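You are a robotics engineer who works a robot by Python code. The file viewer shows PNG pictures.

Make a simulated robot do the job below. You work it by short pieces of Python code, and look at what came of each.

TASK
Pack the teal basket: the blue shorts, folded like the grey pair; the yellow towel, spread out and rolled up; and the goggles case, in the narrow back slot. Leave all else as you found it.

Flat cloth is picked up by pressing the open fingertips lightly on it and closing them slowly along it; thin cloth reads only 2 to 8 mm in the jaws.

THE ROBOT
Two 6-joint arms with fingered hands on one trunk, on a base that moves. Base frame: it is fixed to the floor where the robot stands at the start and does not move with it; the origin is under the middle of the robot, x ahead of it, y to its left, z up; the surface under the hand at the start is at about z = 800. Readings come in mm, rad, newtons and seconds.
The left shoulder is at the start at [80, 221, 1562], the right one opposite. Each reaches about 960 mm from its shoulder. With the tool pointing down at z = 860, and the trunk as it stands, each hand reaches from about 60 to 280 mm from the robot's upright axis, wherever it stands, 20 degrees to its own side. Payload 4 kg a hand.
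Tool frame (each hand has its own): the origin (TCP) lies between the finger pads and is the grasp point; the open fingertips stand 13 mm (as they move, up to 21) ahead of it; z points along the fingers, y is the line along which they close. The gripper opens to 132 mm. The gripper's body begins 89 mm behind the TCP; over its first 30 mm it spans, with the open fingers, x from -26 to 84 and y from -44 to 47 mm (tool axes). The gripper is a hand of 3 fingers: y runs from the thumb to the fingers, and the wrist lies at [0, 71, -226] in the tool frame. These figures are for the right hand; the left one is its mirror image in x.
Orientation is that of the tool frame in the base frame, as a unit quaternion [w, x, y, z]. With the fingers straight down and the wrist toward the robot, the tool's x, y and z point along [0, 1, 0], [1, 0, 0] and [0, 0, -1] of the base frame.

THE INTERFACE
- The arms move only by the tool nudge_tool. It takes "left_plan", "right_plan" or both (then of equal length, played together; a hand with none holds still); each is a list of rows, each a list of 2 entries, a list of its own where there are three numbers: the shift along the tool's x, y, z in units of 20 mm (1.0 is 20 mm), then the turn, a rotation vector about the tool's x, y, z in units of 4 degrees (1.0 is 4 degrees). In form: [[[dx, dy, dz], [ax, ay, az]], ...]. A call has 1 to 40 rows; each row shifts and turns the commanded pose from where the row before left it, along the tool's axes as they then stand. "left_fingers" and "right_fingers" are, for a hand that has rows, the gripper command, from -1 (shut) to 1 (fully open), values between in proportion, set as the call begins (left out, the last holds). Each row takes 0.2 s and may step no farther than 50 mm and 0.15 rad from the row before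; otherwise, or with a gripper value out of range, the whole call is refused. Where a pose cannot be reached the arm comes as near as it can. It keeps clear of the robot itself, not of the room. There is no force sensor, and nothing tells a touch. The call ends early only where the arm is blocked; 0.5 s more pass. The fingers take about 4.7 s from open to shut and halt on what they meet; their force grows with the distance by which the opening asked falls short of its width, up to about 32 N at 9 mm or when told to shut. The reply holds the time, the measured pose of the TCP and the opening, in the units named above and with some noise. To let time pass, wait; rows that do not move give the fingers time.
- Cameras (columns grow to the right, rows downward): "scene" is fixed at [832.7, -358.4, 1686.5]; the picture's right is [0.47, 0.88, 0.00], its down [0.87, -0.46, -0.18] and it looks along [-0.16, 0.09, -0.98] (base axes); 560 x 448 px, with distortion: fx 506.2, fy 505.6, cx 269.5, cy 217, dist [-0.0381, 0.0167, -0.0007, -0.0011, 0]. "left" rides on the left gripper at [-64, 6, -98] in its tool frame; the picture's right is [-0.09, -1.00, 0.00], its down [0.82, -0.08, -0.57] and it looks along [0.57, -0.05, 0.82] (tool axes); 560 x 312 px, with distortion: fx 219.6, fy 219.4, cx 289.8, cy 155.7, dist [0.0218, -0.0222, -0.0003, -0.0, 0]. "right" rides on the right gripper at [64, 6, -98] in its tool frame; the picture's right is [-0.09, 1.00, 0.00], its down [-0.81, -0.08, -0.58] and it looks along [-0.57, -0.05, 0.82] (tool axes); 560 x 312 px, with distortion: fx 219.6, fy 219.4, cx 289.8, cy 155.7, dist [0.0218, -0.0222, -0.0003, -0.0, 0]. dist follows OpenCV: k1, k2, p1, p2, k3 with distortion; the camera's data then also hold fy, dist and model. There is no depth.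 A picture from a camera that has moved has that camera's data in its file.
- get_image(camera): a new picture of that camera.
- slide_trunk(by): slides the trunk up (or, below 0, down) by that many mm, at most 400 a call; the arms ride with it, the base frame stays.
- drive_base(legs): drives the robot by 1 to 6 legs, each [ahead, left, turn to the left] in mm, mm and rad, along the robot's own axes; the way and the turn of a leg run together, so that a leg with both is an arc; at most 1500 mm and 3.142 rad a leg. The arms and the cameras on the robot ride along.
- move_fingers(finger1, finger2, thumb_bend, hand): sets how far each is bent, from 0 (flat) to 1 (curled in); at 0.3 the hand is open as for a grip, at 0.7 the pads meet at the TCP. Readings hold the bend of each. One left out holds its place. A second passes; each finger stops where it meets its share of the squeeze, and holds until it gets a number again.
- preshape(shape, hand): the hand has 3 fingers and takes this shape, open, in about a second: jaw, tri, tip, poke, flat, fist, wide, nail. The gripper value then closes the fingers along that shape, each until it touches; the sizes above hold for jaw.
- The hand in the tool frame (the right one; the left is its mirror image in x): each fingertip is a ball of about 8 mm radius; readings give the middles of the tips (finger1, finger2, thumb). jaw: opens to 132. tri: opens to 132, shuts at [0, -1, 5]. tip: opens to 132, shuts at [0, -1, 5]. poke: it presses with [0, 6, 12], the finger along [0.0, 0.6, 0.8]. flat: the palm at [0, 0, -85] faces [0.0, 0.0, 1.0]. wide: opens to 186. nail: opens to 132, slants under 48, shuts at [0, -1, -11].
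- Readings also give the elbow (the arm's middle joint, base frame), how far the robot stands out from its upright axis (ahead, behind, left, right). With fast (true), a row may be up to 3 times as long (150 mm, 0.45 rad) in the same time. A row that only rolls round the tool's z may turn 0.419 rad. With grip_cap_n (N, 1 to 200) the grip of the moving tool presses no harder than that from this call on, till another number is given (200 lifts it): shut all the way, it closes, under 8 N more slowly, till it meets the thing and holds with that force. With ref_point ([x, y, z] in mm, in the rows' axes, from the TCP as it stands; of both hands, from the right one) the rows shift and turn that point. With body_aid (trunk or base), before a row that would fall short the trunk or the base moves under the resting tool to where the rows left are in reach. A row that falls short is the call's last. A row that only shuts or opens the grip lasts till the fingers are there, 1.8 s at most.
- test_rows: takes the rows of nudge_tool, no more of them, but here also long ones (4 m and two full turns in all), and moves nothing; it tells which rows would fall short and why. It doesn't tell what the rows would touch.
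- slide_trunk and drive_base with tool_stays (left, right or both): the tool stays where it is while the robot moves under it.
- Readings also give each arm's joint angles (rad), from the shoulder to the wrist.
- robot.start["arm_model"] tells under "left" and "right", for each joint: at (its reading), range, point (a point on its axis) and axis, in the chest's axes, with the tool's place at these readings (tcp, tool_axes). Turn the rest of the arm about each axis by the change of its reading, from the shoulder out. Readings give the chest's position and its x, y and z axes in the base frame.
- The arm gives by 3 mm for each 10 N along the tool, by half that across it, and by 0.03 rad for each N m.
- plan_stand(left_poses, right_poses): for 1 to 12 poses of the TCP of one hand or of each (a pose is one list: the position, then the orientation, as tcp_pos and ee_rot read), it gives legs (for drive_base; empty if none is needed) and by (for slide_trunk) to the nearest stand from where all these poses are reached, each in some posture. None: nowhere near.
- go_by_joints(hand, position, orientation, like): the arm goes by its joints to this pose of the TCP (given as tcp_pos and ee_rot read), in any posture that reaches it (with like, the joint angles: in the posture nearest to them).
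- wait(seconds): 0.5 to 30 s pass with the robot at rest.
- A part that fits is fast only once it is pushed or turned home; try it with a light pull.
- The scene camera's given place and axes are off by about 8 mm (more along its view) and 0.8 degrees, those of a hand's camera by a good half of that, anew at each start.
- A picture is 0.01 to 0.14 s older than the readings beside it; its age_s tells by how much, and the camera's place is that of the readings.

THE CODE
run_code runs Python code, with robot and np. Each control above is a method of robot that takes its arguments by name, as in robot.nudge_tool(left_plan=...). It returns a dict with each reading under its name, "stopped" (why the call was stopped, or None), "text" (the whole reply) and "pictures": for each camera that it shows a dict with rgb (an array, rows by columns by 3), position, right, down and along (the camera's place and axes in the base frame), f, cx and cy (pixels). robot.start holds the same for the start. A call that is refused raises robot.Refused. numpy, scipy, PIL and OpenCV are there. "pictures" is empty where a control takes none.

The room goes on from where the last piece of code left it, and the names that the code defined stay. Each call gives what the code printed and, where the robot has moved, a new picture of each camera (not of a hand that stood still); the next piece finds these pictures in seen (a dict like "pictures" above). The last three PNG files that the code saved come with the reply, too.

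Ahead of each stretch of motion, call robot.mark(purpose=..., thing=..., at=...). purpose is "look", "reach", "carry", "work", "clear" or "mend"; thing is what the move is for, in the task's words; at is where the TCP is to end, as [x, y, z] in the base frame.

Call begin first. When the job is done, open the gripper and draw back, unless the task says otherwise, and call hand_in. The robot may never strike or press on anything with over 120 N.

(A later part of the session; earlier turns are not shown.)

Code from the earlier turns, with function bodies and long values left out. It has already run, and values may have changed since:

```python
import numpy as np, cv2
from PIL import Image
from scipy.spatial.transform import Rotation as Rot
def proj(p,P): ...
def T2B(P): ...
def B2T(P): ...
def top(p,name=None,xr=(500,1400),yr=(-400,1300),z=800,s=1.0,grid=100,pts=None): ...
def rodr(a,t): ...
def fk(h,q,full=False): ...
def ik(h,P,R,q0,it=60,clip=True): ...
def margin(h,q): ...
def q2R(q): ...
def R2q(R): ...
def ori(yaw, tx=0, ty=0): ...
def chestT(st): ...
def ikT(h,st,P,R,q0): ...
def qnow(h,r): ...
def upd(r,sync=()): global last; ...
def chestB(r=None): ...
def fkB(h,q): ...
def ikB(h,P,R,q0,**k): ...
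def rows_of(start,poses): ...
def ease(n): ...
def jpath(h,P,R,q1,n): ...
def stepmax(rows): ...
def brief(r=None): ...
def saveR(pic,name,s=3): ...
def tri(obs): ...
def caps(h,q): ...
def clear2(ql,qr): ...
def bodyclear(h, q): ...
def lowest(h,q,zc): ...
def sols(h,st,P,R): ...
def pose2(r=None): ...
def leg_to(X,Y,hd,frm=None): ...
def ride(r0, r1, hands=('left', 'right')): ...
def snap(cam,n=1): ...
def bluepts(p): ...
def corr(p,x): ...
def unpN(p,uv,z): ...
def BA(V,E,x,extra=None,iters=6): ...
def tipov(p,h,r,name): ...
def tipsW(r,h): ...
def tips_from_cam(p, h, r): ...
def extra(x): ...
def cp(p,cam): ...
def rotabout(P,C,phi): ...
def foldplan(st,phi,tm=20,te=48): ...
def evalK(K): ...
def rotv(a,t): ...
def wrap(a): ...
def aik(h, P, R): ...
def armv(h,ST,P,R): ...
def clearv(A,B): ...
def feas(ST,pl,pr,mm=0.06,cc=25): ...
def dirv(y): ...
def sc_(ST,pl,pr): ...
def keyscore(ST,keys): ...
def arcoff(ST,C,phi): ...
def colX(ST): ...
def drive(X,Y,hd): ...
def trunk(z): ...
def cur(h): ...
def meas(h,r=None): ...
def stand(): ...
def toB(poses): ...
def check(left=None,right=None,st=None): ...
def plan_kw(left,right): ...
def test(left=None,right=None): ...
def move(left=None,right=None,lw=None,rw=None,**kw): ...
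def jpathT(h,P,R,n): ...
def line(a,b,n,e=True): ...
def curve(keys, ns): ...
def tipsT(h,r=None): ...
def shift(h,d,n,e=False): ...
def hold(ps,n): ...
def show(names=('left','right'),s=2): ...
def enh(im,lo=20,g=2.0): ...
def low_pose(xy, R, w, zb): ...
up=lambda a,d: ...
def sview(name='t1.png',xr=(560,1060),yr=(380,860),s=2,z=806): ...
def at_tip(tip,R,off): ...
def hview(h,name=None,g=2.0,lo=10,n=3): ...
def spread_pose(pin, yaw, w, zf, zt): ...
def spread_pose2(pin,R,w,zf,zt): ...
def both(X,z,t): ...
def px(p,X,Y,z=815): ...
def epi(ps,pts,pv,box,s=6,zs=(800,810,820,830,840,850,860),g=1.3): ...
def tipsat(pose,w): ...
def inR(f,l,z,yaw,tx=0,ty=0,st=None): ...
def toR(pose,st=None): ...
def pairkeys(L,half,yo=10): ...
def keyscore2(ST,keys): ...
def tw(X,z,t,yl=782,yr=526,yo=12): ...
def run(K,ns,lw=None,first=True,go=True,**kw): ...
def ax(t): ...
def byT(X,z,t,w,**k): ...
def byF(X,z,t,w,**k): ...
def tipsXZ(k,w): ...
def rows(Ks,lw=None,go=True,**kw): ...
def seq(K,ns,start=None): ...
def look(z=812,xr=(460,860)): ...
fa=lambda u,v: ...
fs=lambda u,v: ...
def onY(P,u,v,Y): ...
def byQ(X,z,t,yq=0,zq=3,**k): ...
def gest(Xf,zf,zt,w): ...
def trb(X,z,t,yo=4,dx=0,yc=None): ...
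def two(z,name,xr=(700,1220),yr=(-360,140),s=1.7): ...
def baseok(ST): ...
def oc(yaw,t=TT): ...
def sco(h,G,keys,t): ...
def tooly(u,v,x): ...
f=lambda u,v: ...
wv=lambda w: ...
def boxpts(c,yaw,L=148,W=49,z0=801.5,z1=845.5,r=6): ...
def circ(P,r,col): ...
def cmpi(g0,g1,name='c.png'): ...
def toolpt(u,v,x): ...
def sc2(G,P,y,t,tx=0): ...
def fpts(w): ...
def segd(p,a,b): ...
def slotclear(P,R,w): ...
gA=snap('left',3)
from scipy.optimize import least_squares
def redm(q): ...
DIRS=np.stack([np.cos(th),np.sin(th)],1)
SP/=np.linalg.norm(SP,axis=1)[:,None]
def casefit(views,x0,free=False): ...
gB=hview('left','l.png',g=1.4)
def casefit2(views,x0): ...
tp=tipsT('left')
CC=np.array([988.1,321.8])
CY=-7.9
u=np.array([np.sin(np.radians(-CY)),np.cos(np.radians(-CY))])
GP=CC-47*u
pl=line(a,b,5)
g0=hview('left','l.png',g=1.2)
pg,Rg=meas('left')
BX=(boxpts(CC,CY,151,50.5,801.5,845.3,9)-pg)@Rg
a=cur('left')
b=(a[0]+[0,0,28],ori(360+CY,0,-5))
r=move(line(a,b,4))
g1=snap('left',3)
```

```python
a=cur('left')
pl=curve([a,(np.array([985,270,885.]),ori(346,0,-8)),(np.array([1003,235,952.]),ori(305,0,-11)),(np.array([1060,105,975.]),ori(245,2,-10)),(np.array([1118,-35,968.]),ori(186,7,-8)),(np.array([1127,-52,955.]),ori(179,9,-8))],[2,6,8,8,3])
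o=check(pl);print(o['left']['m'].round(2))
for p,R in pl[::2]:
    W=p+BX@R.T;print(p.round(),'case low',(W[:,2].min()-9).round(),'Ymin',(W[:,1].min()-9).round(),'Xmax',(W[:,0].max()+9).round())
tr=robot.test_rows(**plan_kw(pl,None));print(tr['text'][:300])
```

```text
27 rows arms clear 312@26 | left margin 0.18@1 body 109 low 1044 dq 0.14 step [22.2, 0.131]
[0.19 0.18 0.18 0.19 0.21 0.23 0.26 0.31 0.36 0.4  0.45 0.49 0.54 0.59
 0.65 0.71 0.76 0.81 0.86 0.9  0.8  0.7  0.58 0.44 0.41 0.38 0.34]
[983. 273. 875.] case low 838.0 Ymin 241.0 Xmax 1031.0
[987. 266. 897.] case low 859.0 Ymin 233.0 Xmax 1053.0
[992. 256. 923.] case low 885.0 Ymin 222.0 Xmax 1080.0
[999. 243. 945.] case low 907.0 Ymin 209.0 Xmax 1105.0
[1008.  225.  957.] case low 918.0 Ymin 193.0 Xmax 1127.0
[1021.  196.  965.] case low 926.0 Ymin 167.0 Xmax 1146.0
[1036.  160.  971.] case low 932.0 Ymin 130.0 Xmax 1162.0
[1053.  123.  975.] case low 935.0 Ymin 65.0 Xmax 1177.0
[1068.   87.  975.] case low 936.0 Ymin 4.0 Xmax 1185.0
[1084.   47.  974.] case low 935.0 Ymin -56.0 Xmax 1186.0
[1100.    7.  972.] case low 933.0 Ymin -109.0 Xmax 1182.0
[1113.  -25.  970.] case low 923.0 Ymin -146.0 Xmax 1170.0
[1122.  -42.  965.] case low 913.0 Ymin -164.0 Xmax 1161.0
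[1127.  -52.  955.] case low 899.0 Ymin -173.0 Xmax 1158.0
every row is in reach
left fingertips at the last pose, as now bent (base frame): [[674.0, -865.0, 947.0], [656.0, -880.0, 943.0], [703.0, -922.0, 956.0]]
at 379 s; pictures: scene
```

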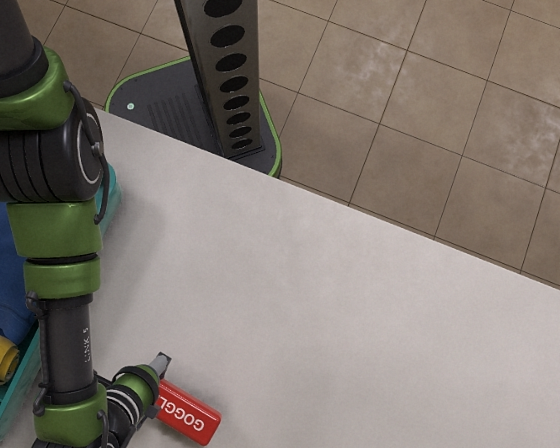

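```python
r=move(pl);brief();print(r['left_fingertips'])
g2=hview('left','l.png',g=1.6);cmpi(g1,g2)
Image.fromarray(enh(top(cp(g2,'left'),None,xr=(980,1260),yr=(-340,120),s=2.5,z=870,grid=50),10,1.6)).save('t1.png')
```

```text
t 385.2 stopped None base [231.7, -296.1, -1.718] T [ 377.  -13. 1569.]
left T [1127.5  -52.2  954.4] cmd-err [ 0.5 -0.2 -0.6] 0.3 w 47.1 q [ 0.48  0.22  1.33 -0.51 -0.83 -2.65]
right T [ 610.4 -517.5 1181.5] cmd-err [ 1.5 -4.1  1.3] 0.6 w 79.0 q [-0.22 -0.2   2.3  -0.33 -0.88 -2.8 ]
[[-12.2, 30.9, 5.5], [11.9, 30.8, 4.7], [0.3, -31.7, 4.0]]
13482 279.1 170.4 230 334 87 277
13751 279.4 170.1 231 335 87 277
at 385 s; pictures: scene, left, l.png, c.png, t1.png
```

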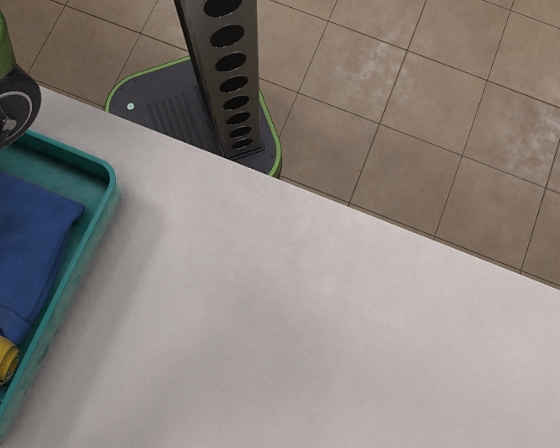

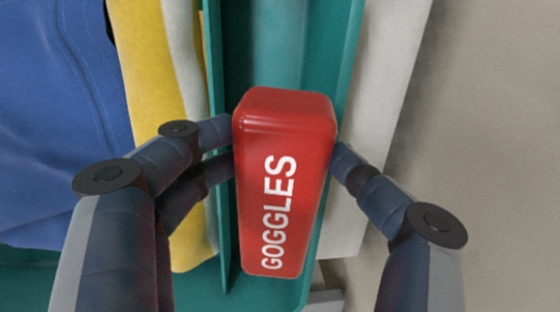

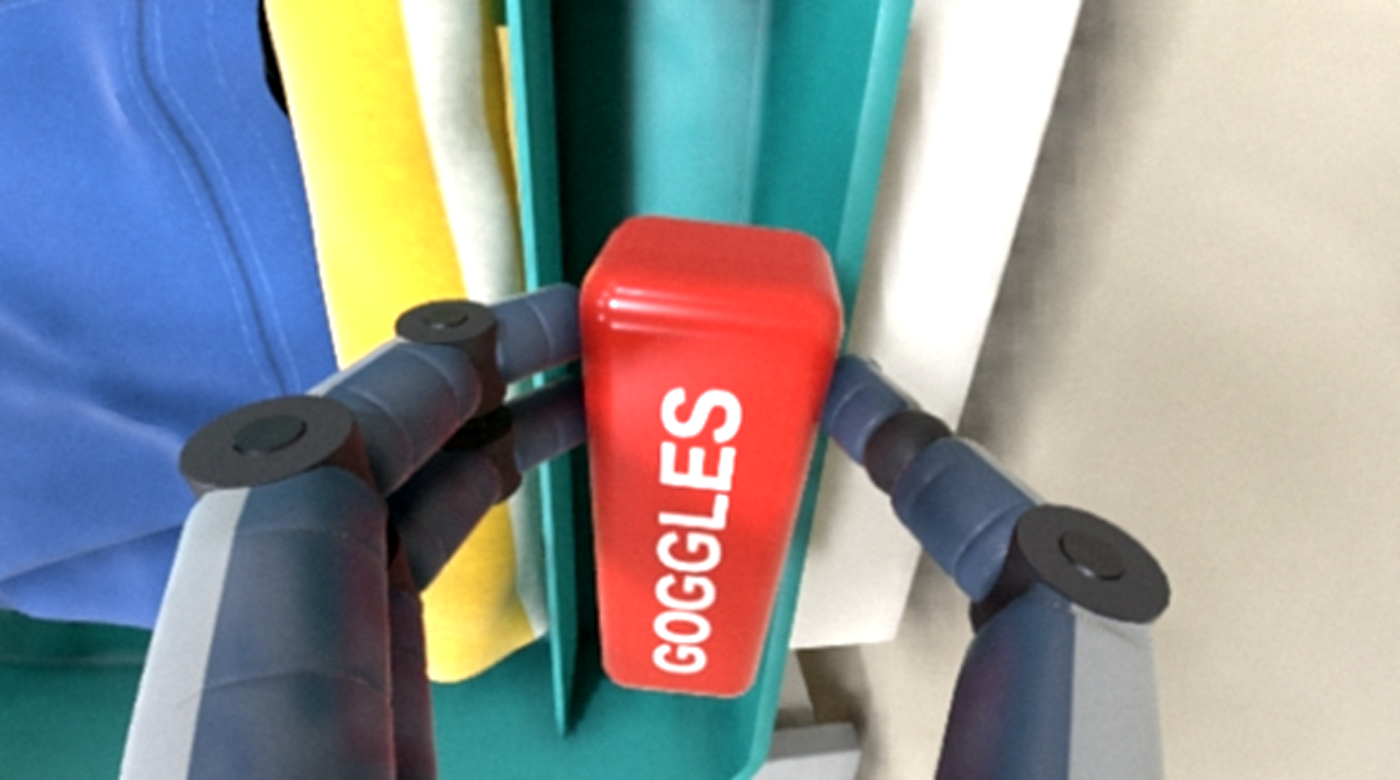

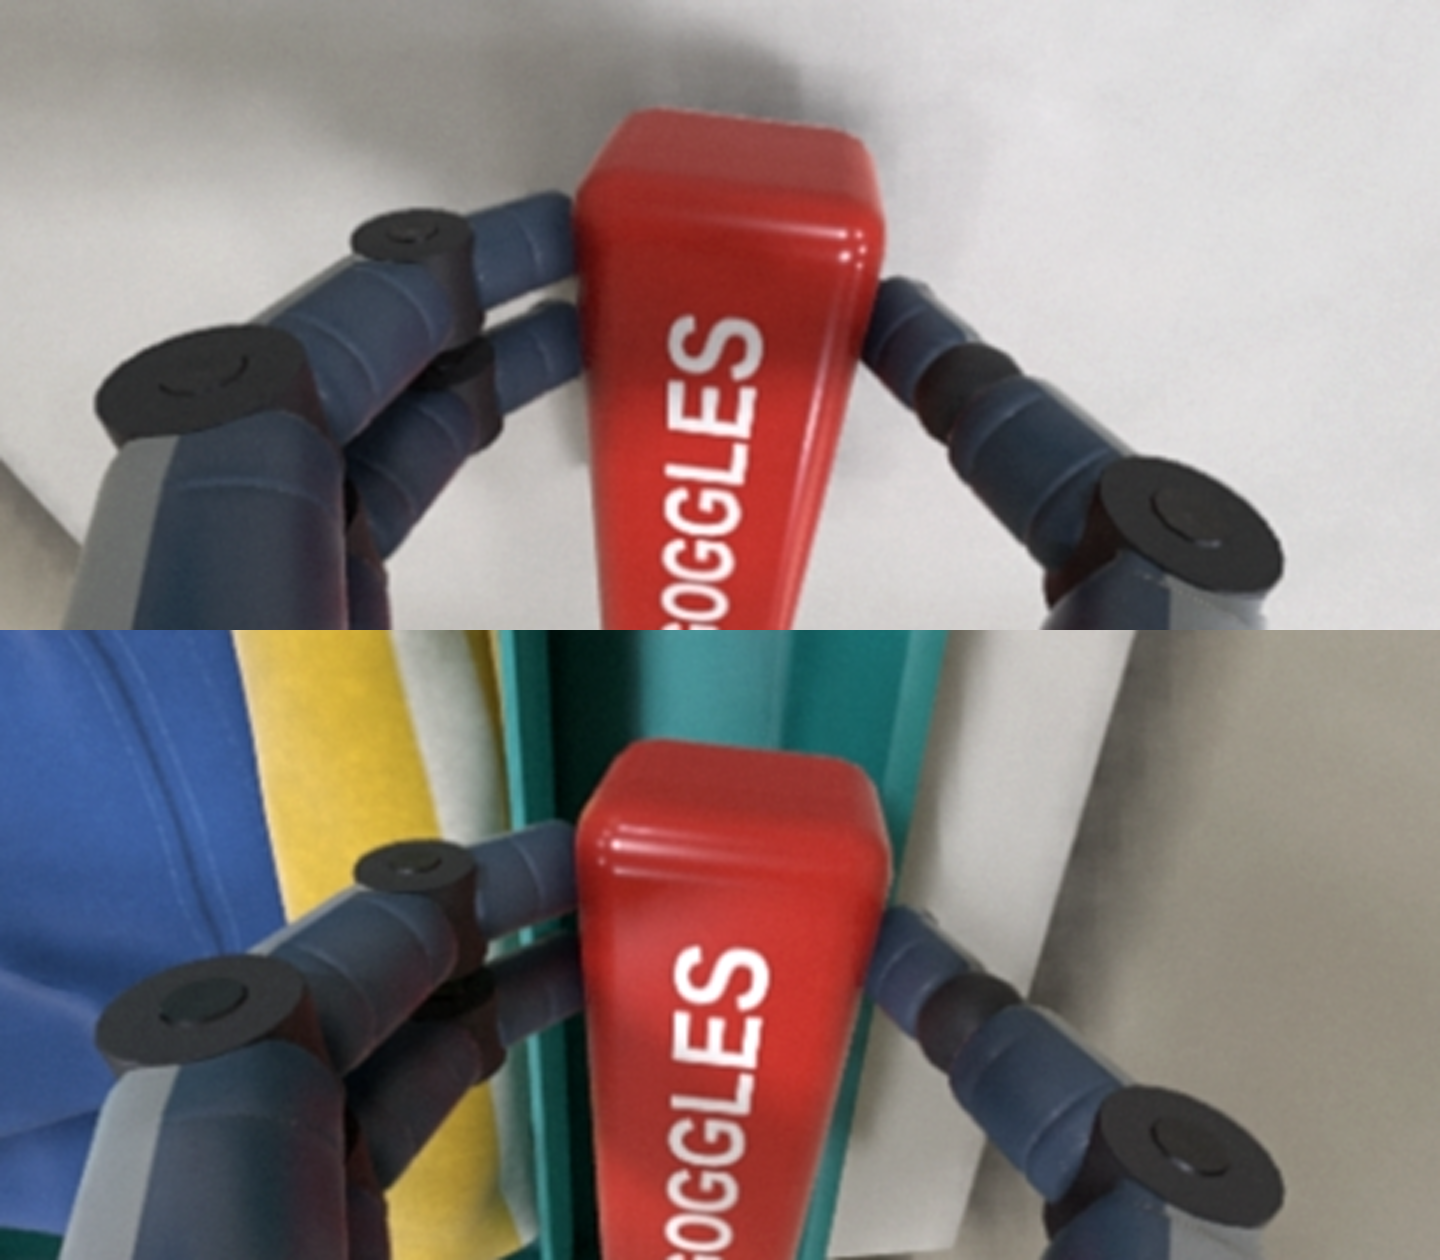

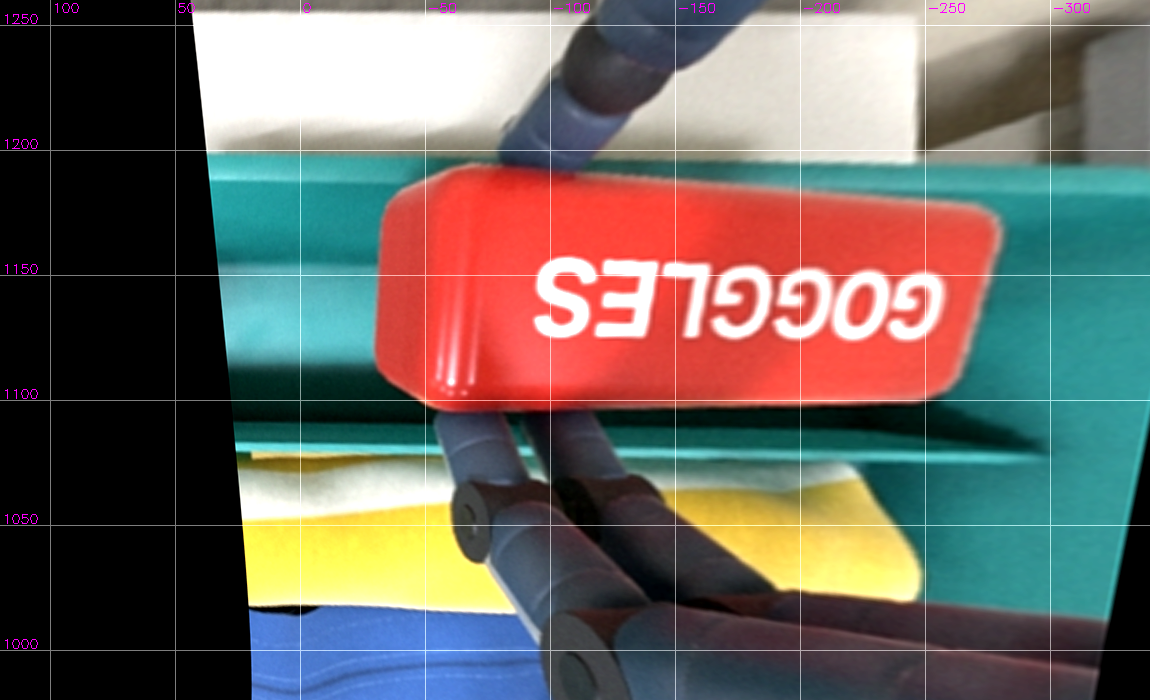

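```python
Rs=Rot.from_euler('y',1.0,degrees=True).as_matrix()
for sgn in(1,-1):
    B_=(BX-[0,0,4.5])@Rot.from_euler('y',sgn*1.0,degrees=True).as_matrix().T+[0,0,4.5]
    if B_[np.argmax(B_[:,0]),2]>BX[np.argmax(B_[:,0]),2]: BS=B_
WALL=[1166.5,1180]
def slotclear(P,R,w):
    F,r=fpts(w);W=np.array(P)+F@R.T;p=W[:,[0,2]].copy();p[:,0]-=W[:,1]*0.018
    return (segd(p,(1083,803),(1083,870))-r).min(),(np.minimum(segd(p,(WALL[0],803),(WALL[1],892)),segd(p,(WALL[1],892),(1189,892)))-r).min()
for t in(3,0,-3,-6,-10,-14):
  for w in (52,):
    R=ori(179,16,t)
    for z in np.arange(860,900,1.):
        xs=np.arange(1115,1140,.5);c=[min(slotclear([x,-55,z],R,w)) for x in xs]
        if max(c)>=0:
            P=np.array([xs[np.argmax(c)],-55,z]);W=P+BS@R.T;o=armv('left',stand(),P,R)
            print(t,w,P,'case low',(W[:,2].min()-9).round(1),'com drop',(W[:,2].mean()-825).round(1),'X',(W[:,0].min()-9).round(),(W[:,0].max()+9).round(),o['m'].round(2));break
# overlay of finger model in the picture
im=cv2.resize(enh(g2['rgb'],10,1.8),None,fx=3,fy=3,interpolation=cv2.INTER_CUBIC)
p,R=meas('left');F,rr=fpts(47);c=cp(g2,'left');Wb=T2B(p+F@R.T);uv=proj(c,Wb);dd=(Wb-np.array(c['position']))@np.array(c['along'])
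for i in range(len(F)):
    if i%9 in(0,8): cv2.circle(im,tuple(((uv[i]+.5)*3).astype(int)),int(rr[i]*219.6*3/dd[i]),(255,255,0),1)
Image.fromarray(im).save('c.png')
```

```text
3 52 [1122.5  -55.   880. ] case low 812.3 com drop 28.6 X 1095.0 1149.0 [0.29]
0 52 [1124.5  -55.   880. ] case low 811.6 com drop 28.6 X 1098.0 1152.0 [0.33]
-3 52 [1126.  -55.  878.] case low 808.8 com drop 26.6 X 1101.0 1155.0 [0.35]
-6 52 [1128.  -55.  877.] case low 807.2 com drop 25.7 X 1104.0 1158.0 [0.37]
-10 52 [1131.  -55.  876.] case low 805.5 com drop 25.0 X 1107.0 1164.0 [0.39]
-14 52 [1133.5  -55.   876. ] case low 805.0 com drop 25.3 X 1109.0 1169.0 [0.4]
at 385 s; pictures: c.png
```

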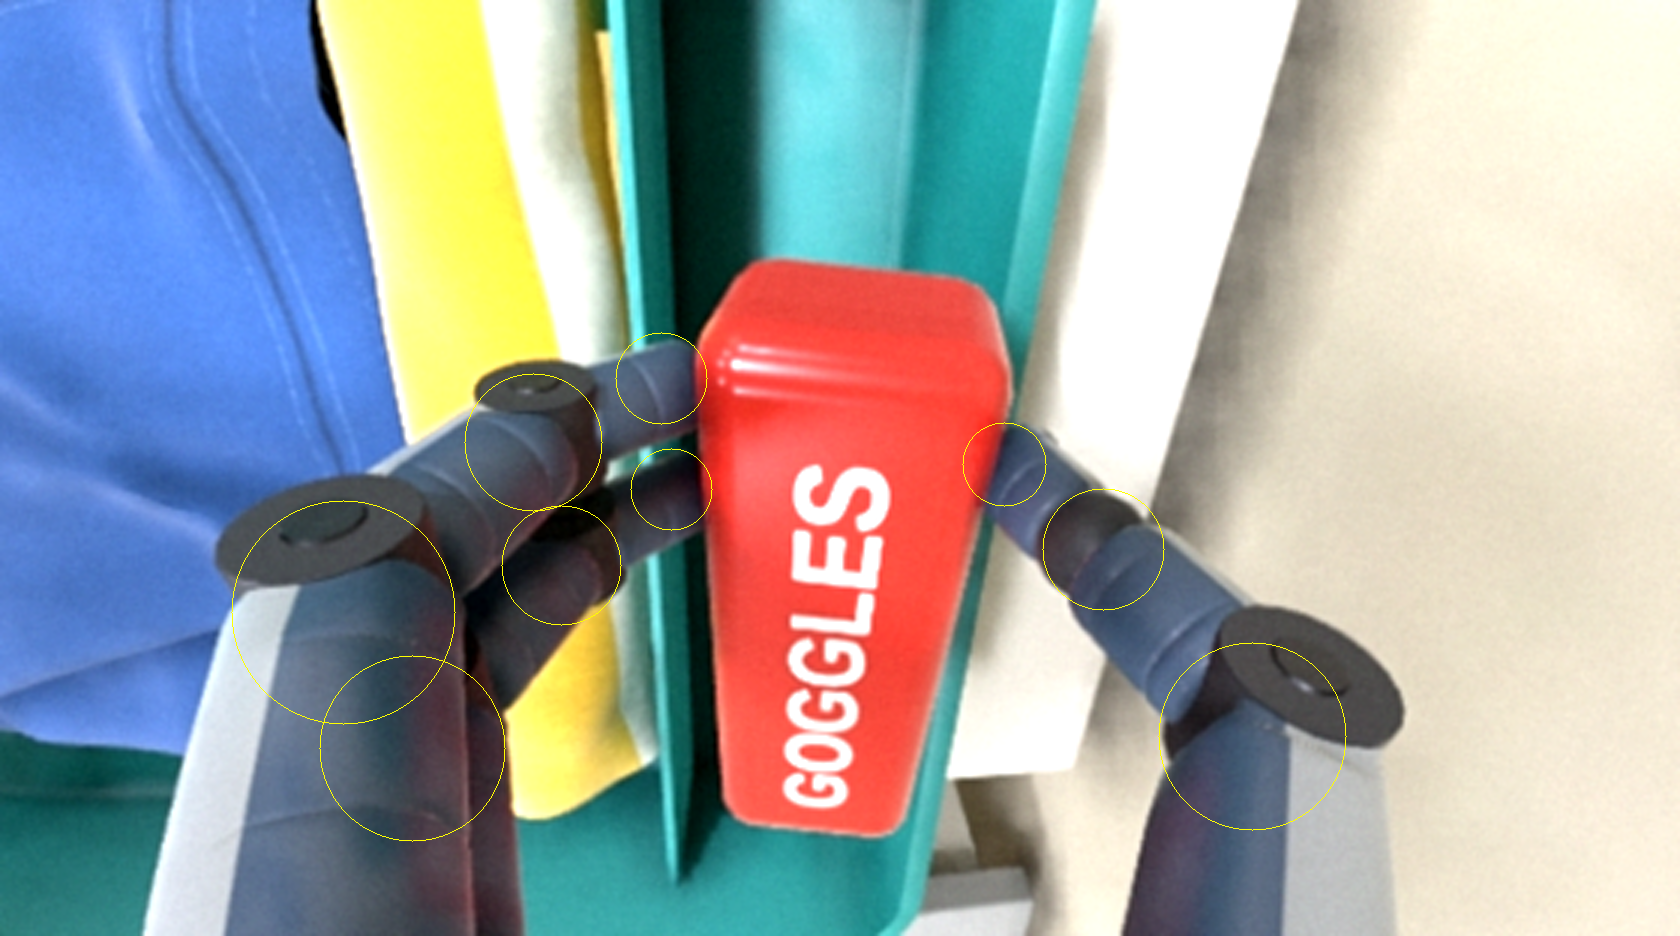

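```python
a=cur('left');b=(np.array([1127.3,-55,889.]),ori(179,16,-6))
pl=line(a,b,6);check(pl);print([np.round(slotclear(p,R,47),1).tolist() for p,R in pl])
r=move(pl);brief();print(tipsT('left').round(1))
g3=snap('left',3);cmpi(g2,g3)
def ovl(g,name):
    im=cv2.resize(enh(g['rgb'],5,1.8),None,fx=3,fy=3,interpolation=cv2.INTER_CUBIC);c=cp(g,'left')
    Y=np.arange(-300,61,15.)
    for X,z,col in((1083,870,(255,0,255)),(1083,803,(255,128,0)),(WALL[0],803,(255,128,0)),(WALL[1],892,(255,0,255))):
        P=np.stack([X+0.018*Y,Y,np.full_like(Y,z)],1);Pb=T2B(P);ok=(Pb-np.array(c['position']))@np.array(c['along'])>40
        for q in proj(c,Pb[ok]): cv2.circle(im,tuple(((q+.5)*3).astype(int)),2,col,-1)
    Image.fromarray(im[:,400:1300]).save(name)
ovl(g2,'a.png');ovl(g3,'b.png')
```

```text
6 rows arms clear 308@5 | left margin 0.37@0 body 166 low 1035 dq 0.08 step [13.5, 0.026]
[[60.9, 51.4], [49.6, 40.4], [36.7, 28.4], [24.2, 18.1], [14.5, 11.8], [8.8, 8.6]]
t 386.8 stopped None base [231.7, -296.1, -1.718] T [ 376.  -13. 1569.]
left T [1126.6  -54.8  888.9] cmd-err [-0.7  0.2 -0.1] 0.4 w 47.1 q [ 0.43  0.34  0.96 -0.77 -0.73 -2.41]
right T [ 609.6 -517.5 1181.5] cmd-err [ 0.8 -4.1  1.3] 0.7 w 79.0 q [-0.22 -0.2   2.3  -0.33 -0.88 -2.8 ]
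[[1096.4  -40.6  883.9]
 [1096.4  -64.   877.9]
 [1158.5  -54.9  888.3]]
13751 279.4 170.1 231 335 87 277
13918 279.0 170.4 167 335 86 277
at 387 s; pictures: scene, left, c.png, a.png, b.png
```

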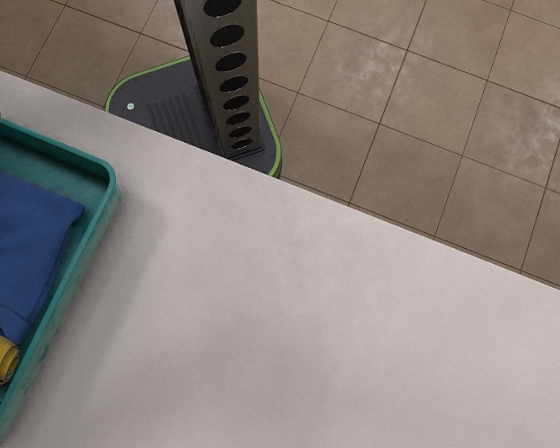

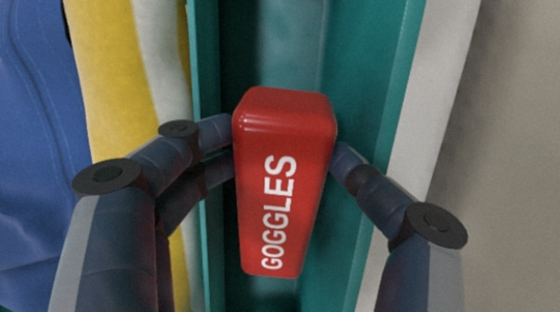

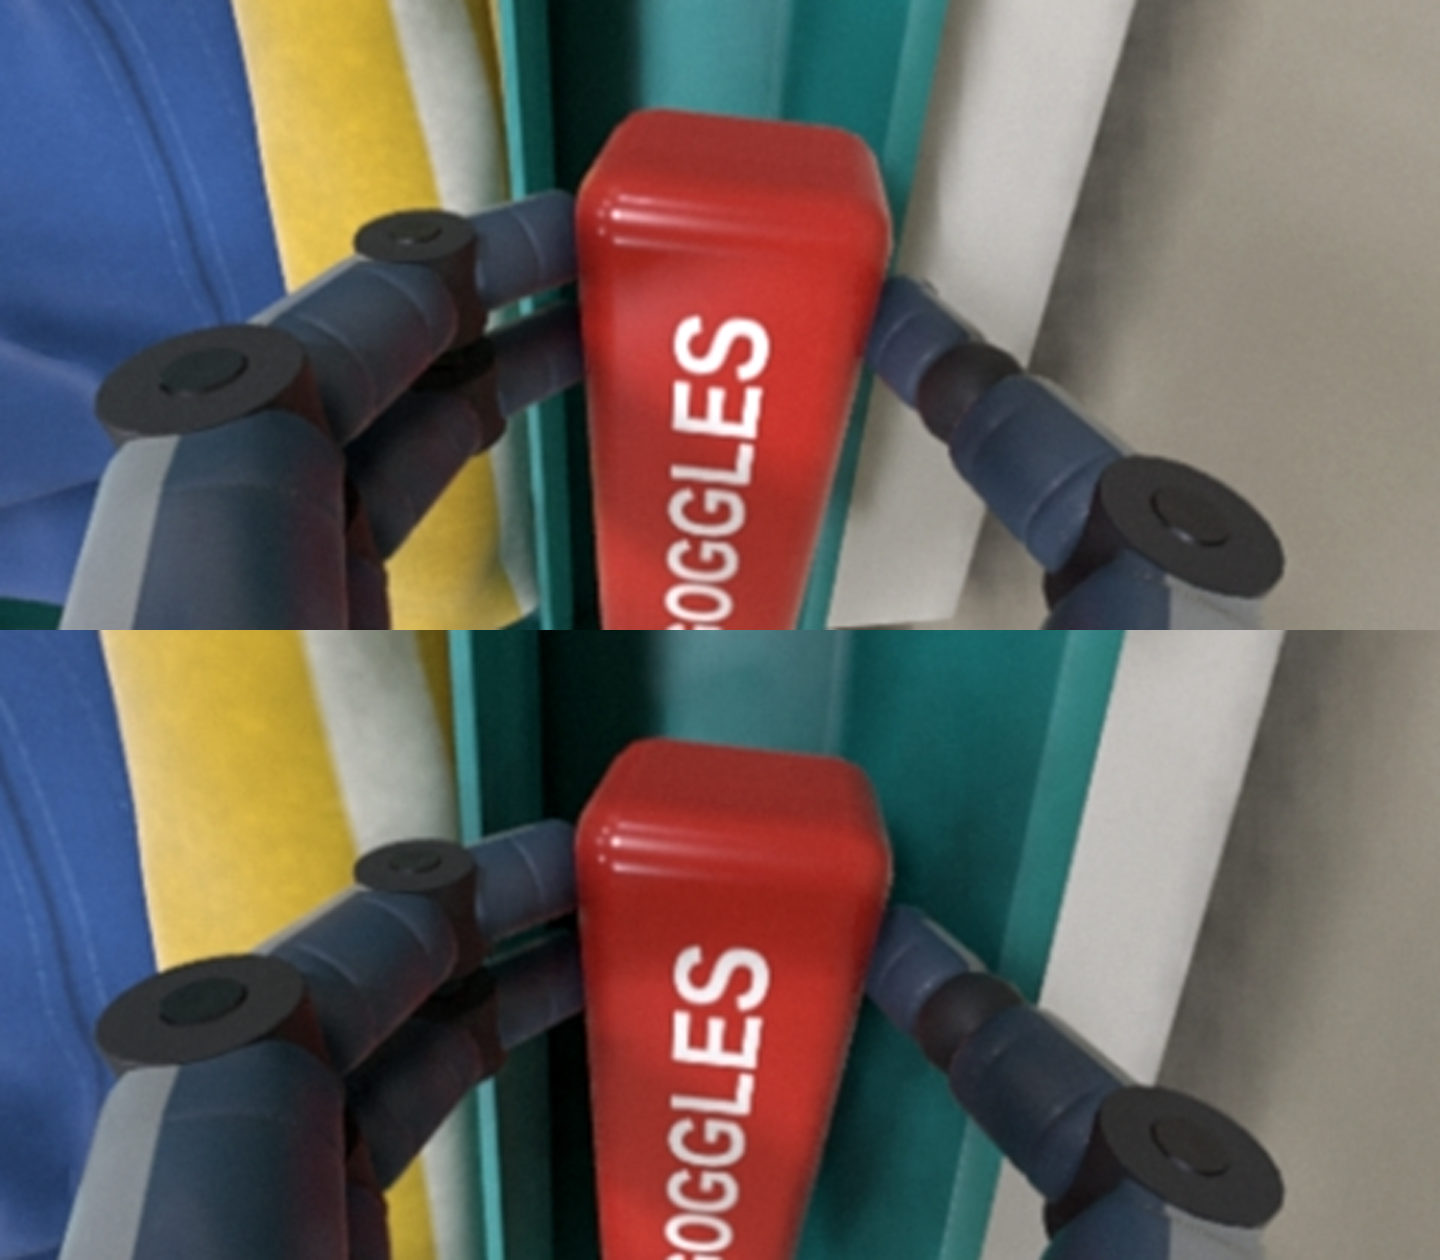

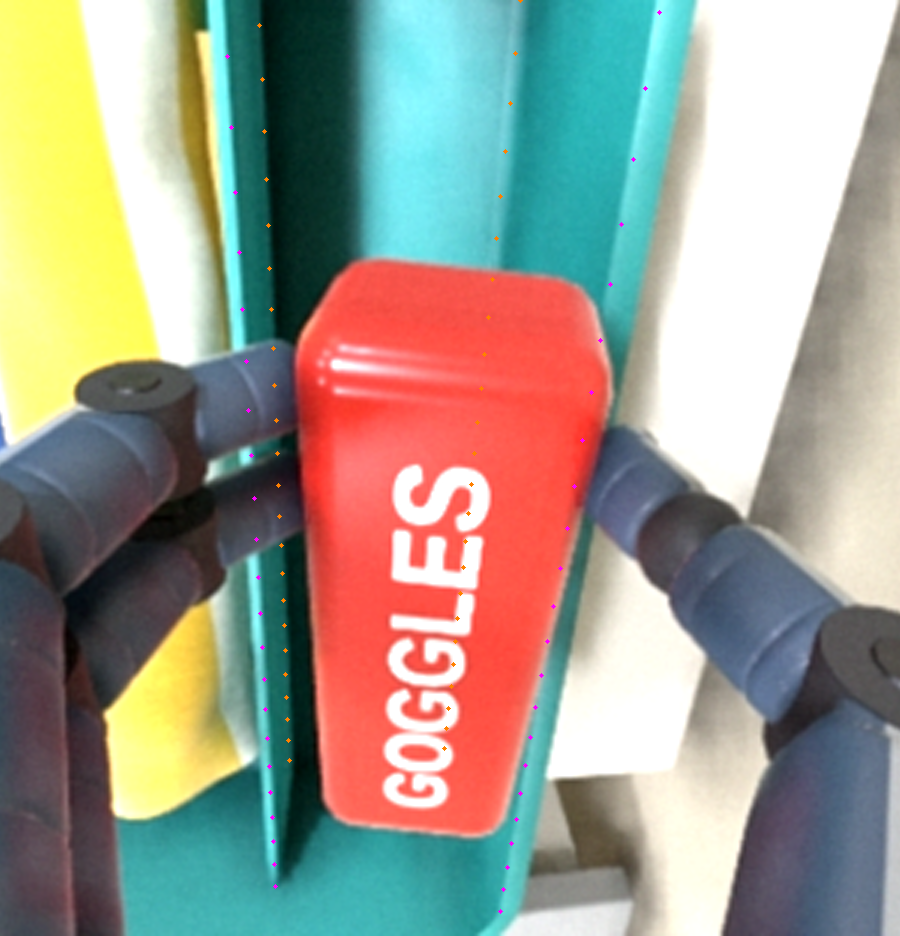

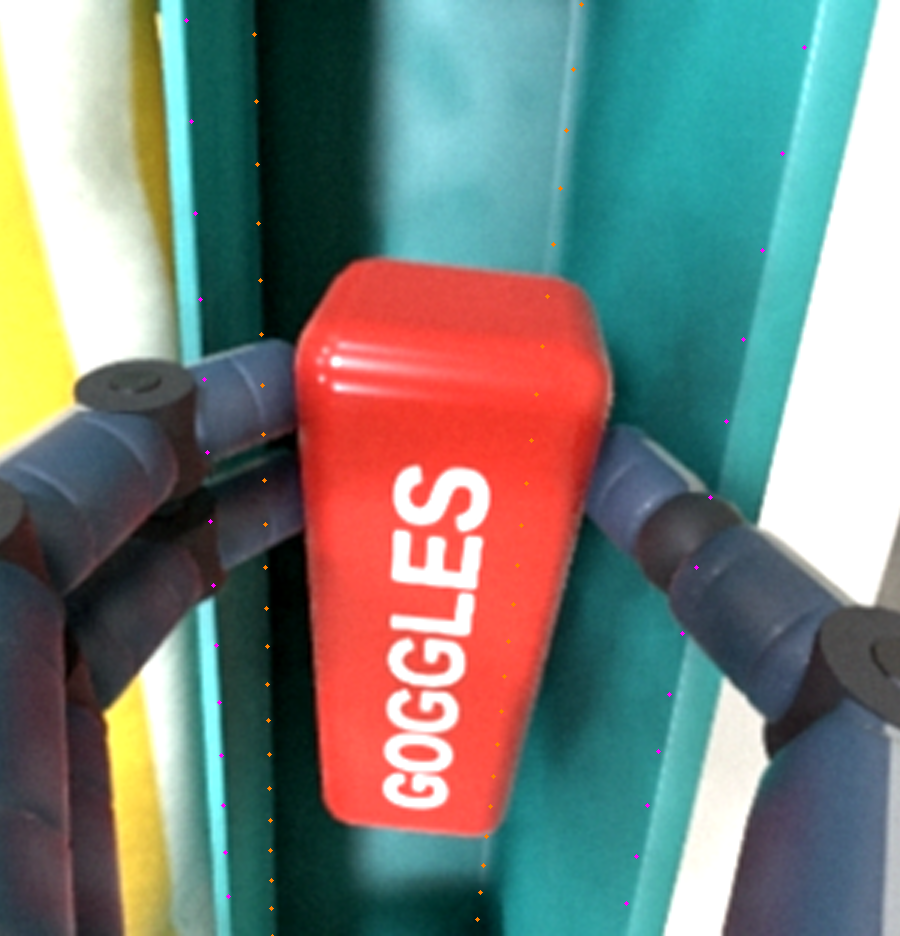

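```python
import matplotlib
def prof(g,z,Ys=(-15,10),xr=(1060,1210)):
    xs=np.arange(xr[0],xr[1],0.25);acc=[]
    for Y in np.arange(Ys[0],Ys[1],1.):
        P=T2B(np.stack([xs+0.018*Y,np.full_like(xs,Y),np.full_like(xs,z)],1));uv=proj(cp(g,'left'),P).astype(np.float32)
        acc.append(cv2.remap(g['rgb'].astype(np.float32),uv[:,0][None],uv[:,1][None],cv2.INTER_CUBIC)[0])
    return xs,np.mean(acc,0)
from scipy.signal import find_peaks
for z in(870,892):
  for g in(g2,g3):
    xs,v=prof(g,z);d=np.gradient(cv2.GaussianBlur(v[:,1][None],(0,0),1.5)[0]);pk,_=find_peaks(np.abs(d),height=0.5,prominence=0.3)
    print(z,B2T(cp(g,'left')['position']).round(1),[(float(xs[i]),round(float(d[i]),1)) for i in pk])
```

```text
Traceback (most recent call last):
  File "code177", line 1, in <module>
    import matplotlib
ModuleNotFoundError: No module named 'matplotlib'
at 387 s; pictures: none, as the robot has not moved
```

```python
def prof(g,z,Ys=(-15,10),xr=(1060,1210)):
    xs=np.arange(xr[0],xr[1],0.25);acc=[]
    for Y in np.arange(Ys[0],Ys[1],1.):
        P=T2B(np.stack([xs+0.018*Y,np.full_like(xs,Y),np.full_like(xs,z)],1));uv=proj(cp(g,'left'),P).astype(np.float32)
        acc.append(cv2.remap(g['rgb'].astype(np.float32),uv[:,0][None].copy(),uv[:,1][None].copy(),cv2.INTER_CUBIC)[0])
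    return xs,np.mean(acc,0)
from scipy.signal import find_peaks
from scipy.ndimage import gaussian_filter1d
for z in(870,892):
  for g in(g2,g3):
    xs,v=prof(g,z);d=gaussian_filter1d(v[:,1],1.5,order=1);pk,_=find_peaks(np.abs(d),height=0.5,prominence=0.3)
    print(z,B2T(cp(g,'left')['position']).round(1),[(float(xs[i]),round(float(d[i]),1)) for i in pk])
```

```text
870 [1112.7   -1.2 1062. ] [(1065.0, -1.5), (1071.25, -3.7), (1075.25, -1.8), (1077.5, 11.6), (1083.0, -12.6), (1087.75, -1.0), (1091.0, -5.4), (1094.75, 0.6), (1114.75, 4.0), (1150.75, 0.7), (1154.5, -2.3), (1187.5, 3.9), (1190.25, -0.8), (1198.5, -1.9), (1207.25, 2.1)]
870 [1115.1  -17.8 1002.7] [(1061.25, -1.4), (1065.0, -1.3), (1073.75, -4.0), (1077.25, -1.5), (1079.0, 15.1), (1082.5, -15.2), (1091.5, -1.6), (1094.0, -4.9), (1097.0, 0.8), (1116.5, 3.2), (1147.75, 1.8), (1150.75, -2.6), (1155.75, 0.7), (1194.0, 4.7), (1195.75, -0.8), (1204.25, -1.2), (1206.0, 11.1)]
892 [1112.7   -1.2 1062. ] [(1060.5, 2.8), (1065.5, -1.5), (1070.5, -1.6), (1076.0, -4.1), (1079.5, -2.0), (1081.5, 12.3), (1086.25, -13.9), (1090.75, -1.1), (1093.5, -5.9), (1097.0, 0.7), (1114.5, 4.4), (1143.25, -0.6), (1146.25, 0.7), (1149.75, -2.6), (1157.5, 0.5), (1179.0, 4.3), (1181.25, -0.9), (1188.5, -2.1), (1196.5, 2.5)]
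892 [1115.1  -17.8 1002.7] [(1061.0, -0.7), (1064.75, 3.3), (1070.25, -1.5), (1073.0, -1.6), (1080.75, -4.8), (1083.25, -1.6), (1085.0, 16.1), (1088.0, -17.1), (1095.5, -1.8), (1097.5, -5.5), (1100.0, 1.0), (1114.75, 3.7), (1142.5, 2.0), (1145.0, -2.9), (1149.25, 0.8), (1181.0, 5.6), (1182.5, -1.1), (1189.5, -1.2), (1191.0, 11.8)]
at 387 s; pictures: none, as the robot has not moved
```

```python
def slotclear(P,R,w,rim=(1180,892)):
    F,r=fpts(w);W=np.array(P)+F@R.T;p=W[:,[0,2]].copy();p[:,0]-=W[:,1]*0.018
    return (segd(p,(1083,803),(1083,870))-r).min(),(np.minimum(segd(p,(WALL[0],803),rim),segd(p,rim,(1188,rim[1])))-r).min()
for t in(-6,-9,-12):
  for z in(880,877,874):
    R=ori(179,17,t);xs=np.arange(1120,1138,.5);c=[min(slotclear([x,-55,z],R,52,(1178,897))) for x in xs];P=np.array([xs[np.argmax(c)],-55,z]);W=P+BS@R.T
    print(t,P,np.round(slotclear(P,R,52,(1178,897)),1),np.round(slotclear(P,R,47,(1178,897)),1),np.round(slotclear(P,R,52),1),'low',(W[:,2].min()-9).round(1))
```

```text
-6 [1125.5  -55.   880. ] [-0.2 -0.4] [1.9 1.1] [-0.2  4.4] low 808.4
-6 [1125.5  -55.   877. ] [-1.9 -1.8] [0.1 0.1] [-1.9  2.4] low 805.4
-6 [1126.  -55.  874.] [-3.1 -2.9] [-1.2 -1.2] [-3.1  0.3] low 802.4
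-9 [1127.5  -55.   880. ] [0.4 0.5] [2.5 1.7] [0.4 4.4] low 807.9
-9 [1127.5  -55.   877. ] [-1.4 -1.5] [0.5 0.1] [-1.4  3.3] low 804.9
-9 [1127.5  -55.   874. ] [-3.1 -2.7] [-1.4 -0.8] [-3.1  1.3] low 801.9
-12 [1129.5  -55.   880. ] [0.7 0.7] [2.8 2.4] [0.7 3.9] low 807.5
-12 [1130.  -55.  877.] [-0.8 -0.9] [1.1 0.2] [-0.8  2.5] low 804.5
-12 [1130.  -55.  874.] [-2.7 -2.9] [-0.9 -1.4] [-2.7  1.7] low 801.5
at 387 s; pictures: none, as the robot has not moved
```

```python
a=cur('left');b=(np.array([1128.8,-55,878.]),ori(179,18,-9))
W=b[0]+BS@b[1].T;print('low',W[:,2].min()-9,'com',W[:,2].mean()-825)
r=move(line(a,b,4));brief();print(tipsT('left').round(1))
g4=snap('left',3);cmpi(g3,g4);ovl(g4,'b.png')
```

```text
low 804.2040068163445 com 25.503061153230874
t 388.0 stopped None base [231.7, -296.0, -1.718] T [ 374.  -13. 1570.]
left T [1126.2  -55.2  881.8] cmd-err [-2.6 -0.2  3.8] 0.7 w 46.9 q [ 0.41  0.34  0.91 -0.92 -0.7  -2.27]
right T [ 608.2 -518.2 1181.5] cmd-err [-0.6 -4.8  1.3] 0.7 w 79.0 q [-0.22 -0.19  2.3  -0.33 -0.88 -2.8 ]
[[1094.5  -40.6  876.3]
 [1096.7  -63.9  868.8]
 [1157.   -55.5  882.2]]
13918 279.0 170.4 167 335 86 277
13933 278.3 171.8 168 334 87 279
at 388 s; pictures: scene, left, c.png, b.png
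```

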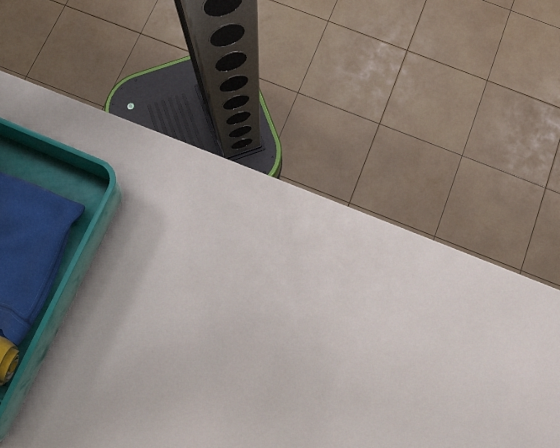

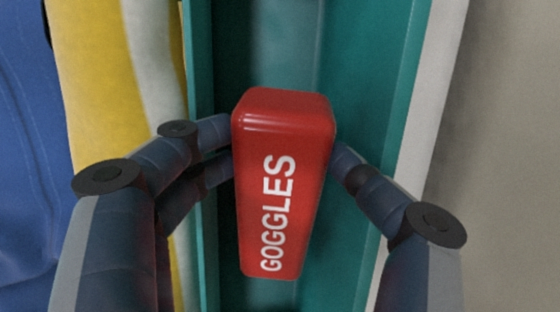

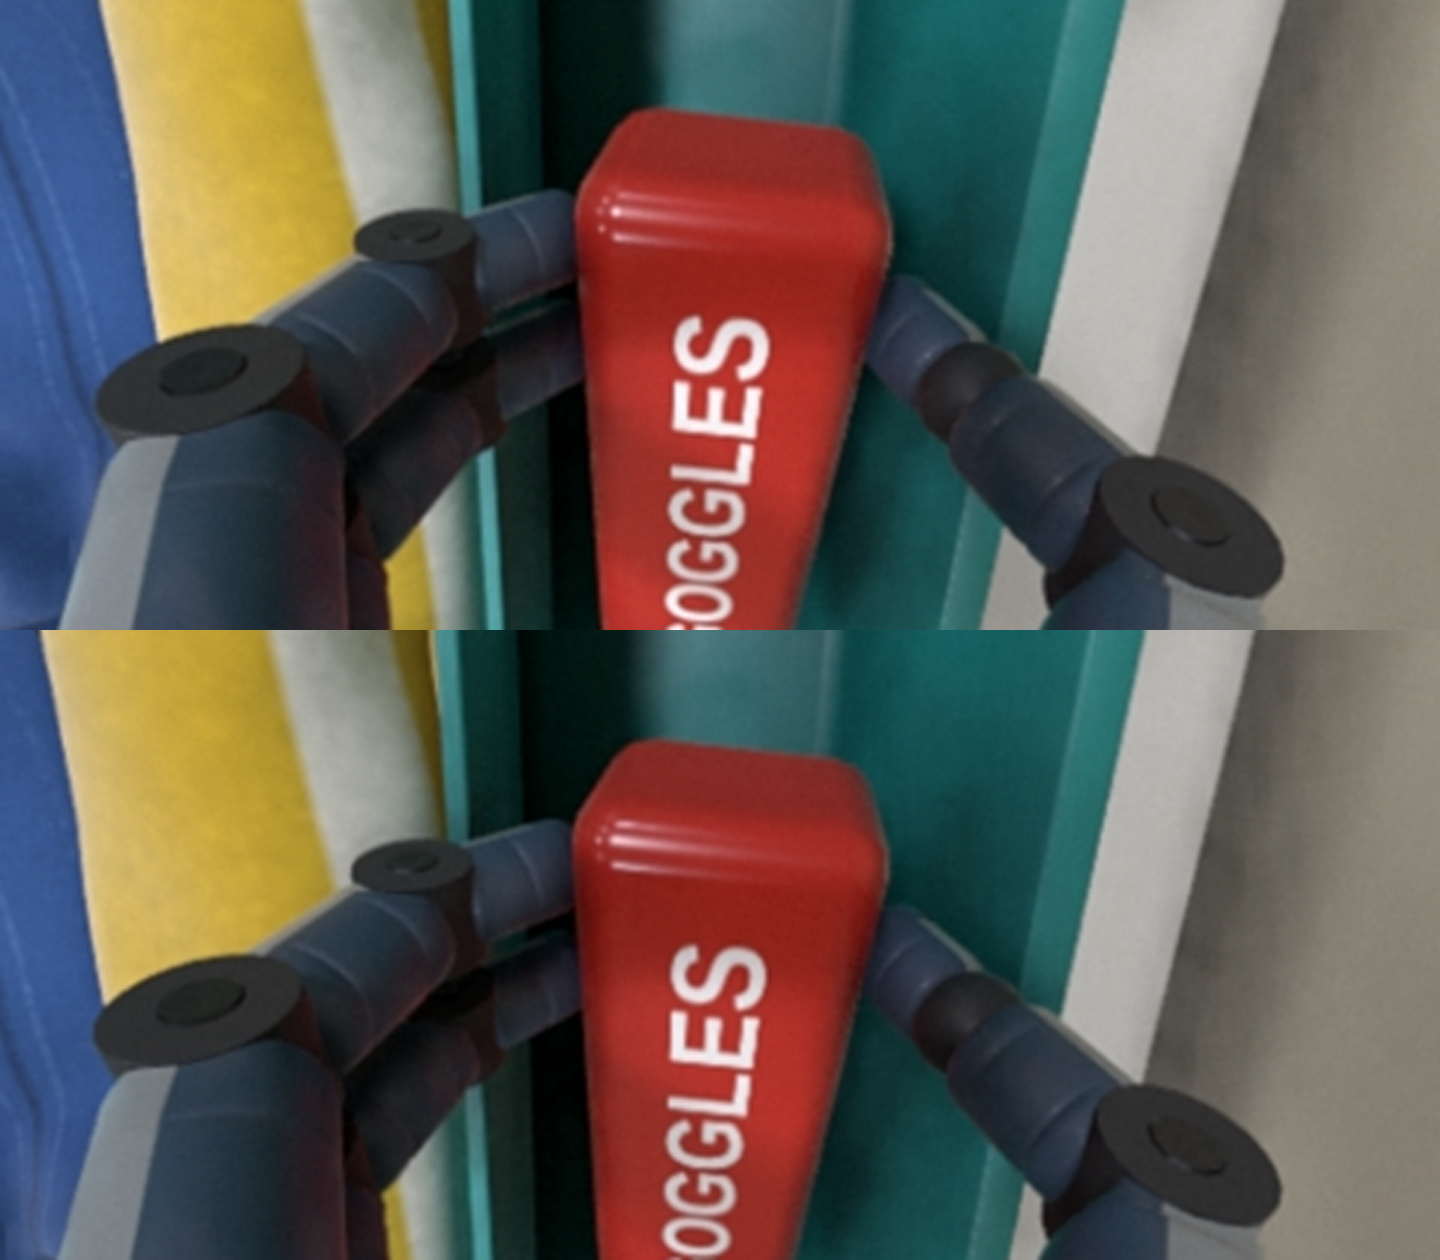

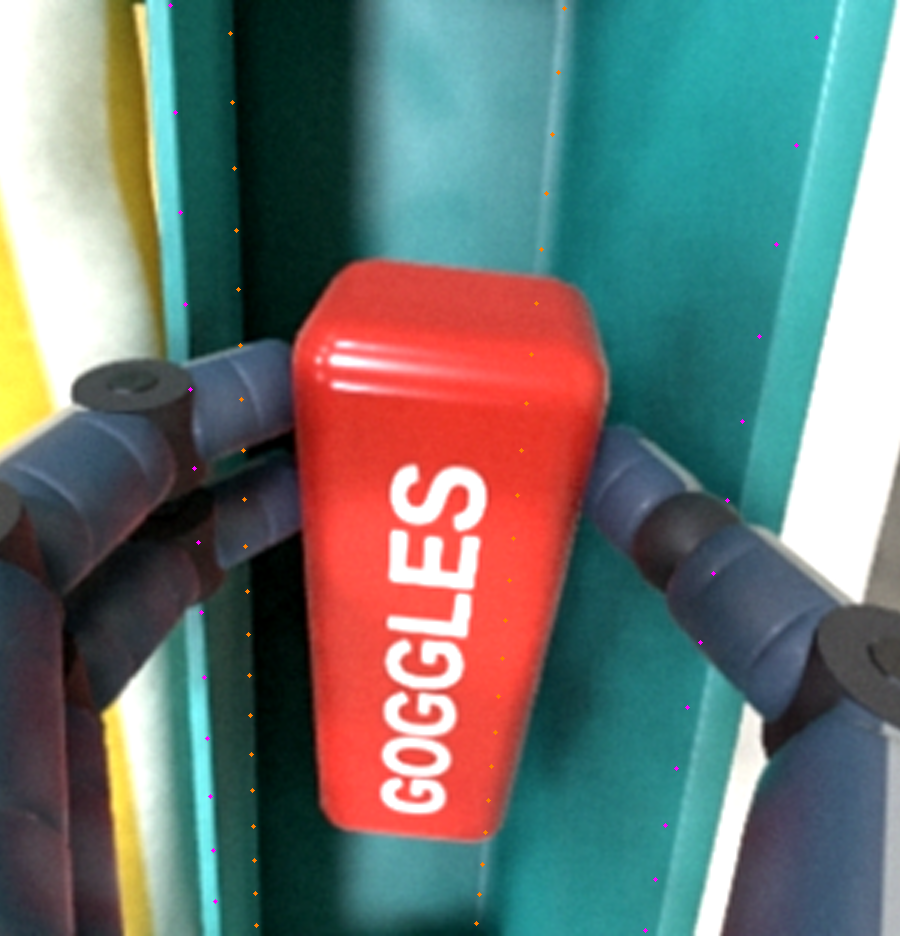

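```python
robot.mark(purpose='clear',thing='goggles case',at=list(T2B([1126,-55,884])))
a=cur('left');b=(np.array([1126.8,-55,883.]),a[1])
r=move([(a[0]*.4+b[0]*.6,a[1]),b,b],lw=wv(54));brief();print(r['left_fingertips'])
g5=hview('left','l.png',g=1.6)
```

```text
t 389.1 stopped None base [231.8, -296.2, -1.718] T [ 376.  -13. 1569.]
left T [1126.1  -55.   883.7] cmd-err [-0.7 -0.   0.7] 0.4 w 51.1 q [ 0.41  0.33  0.93 -0.9  -0.7  -2.3 ]
right T [ 609.5 -517.7 1181.6] cmd-err [ 0.7 -4.3  1.4] 0.7 w 79.0 q [-0.22 -0.2   2.3  -0.33 -0.88 -2.8 ]
[[-12.4, 35.1, 5.0], [11.6, 34.3, 4.9], [-0.1, -33.3, 2.8]]
at 389 s; pictures: scene, left, l.png
```

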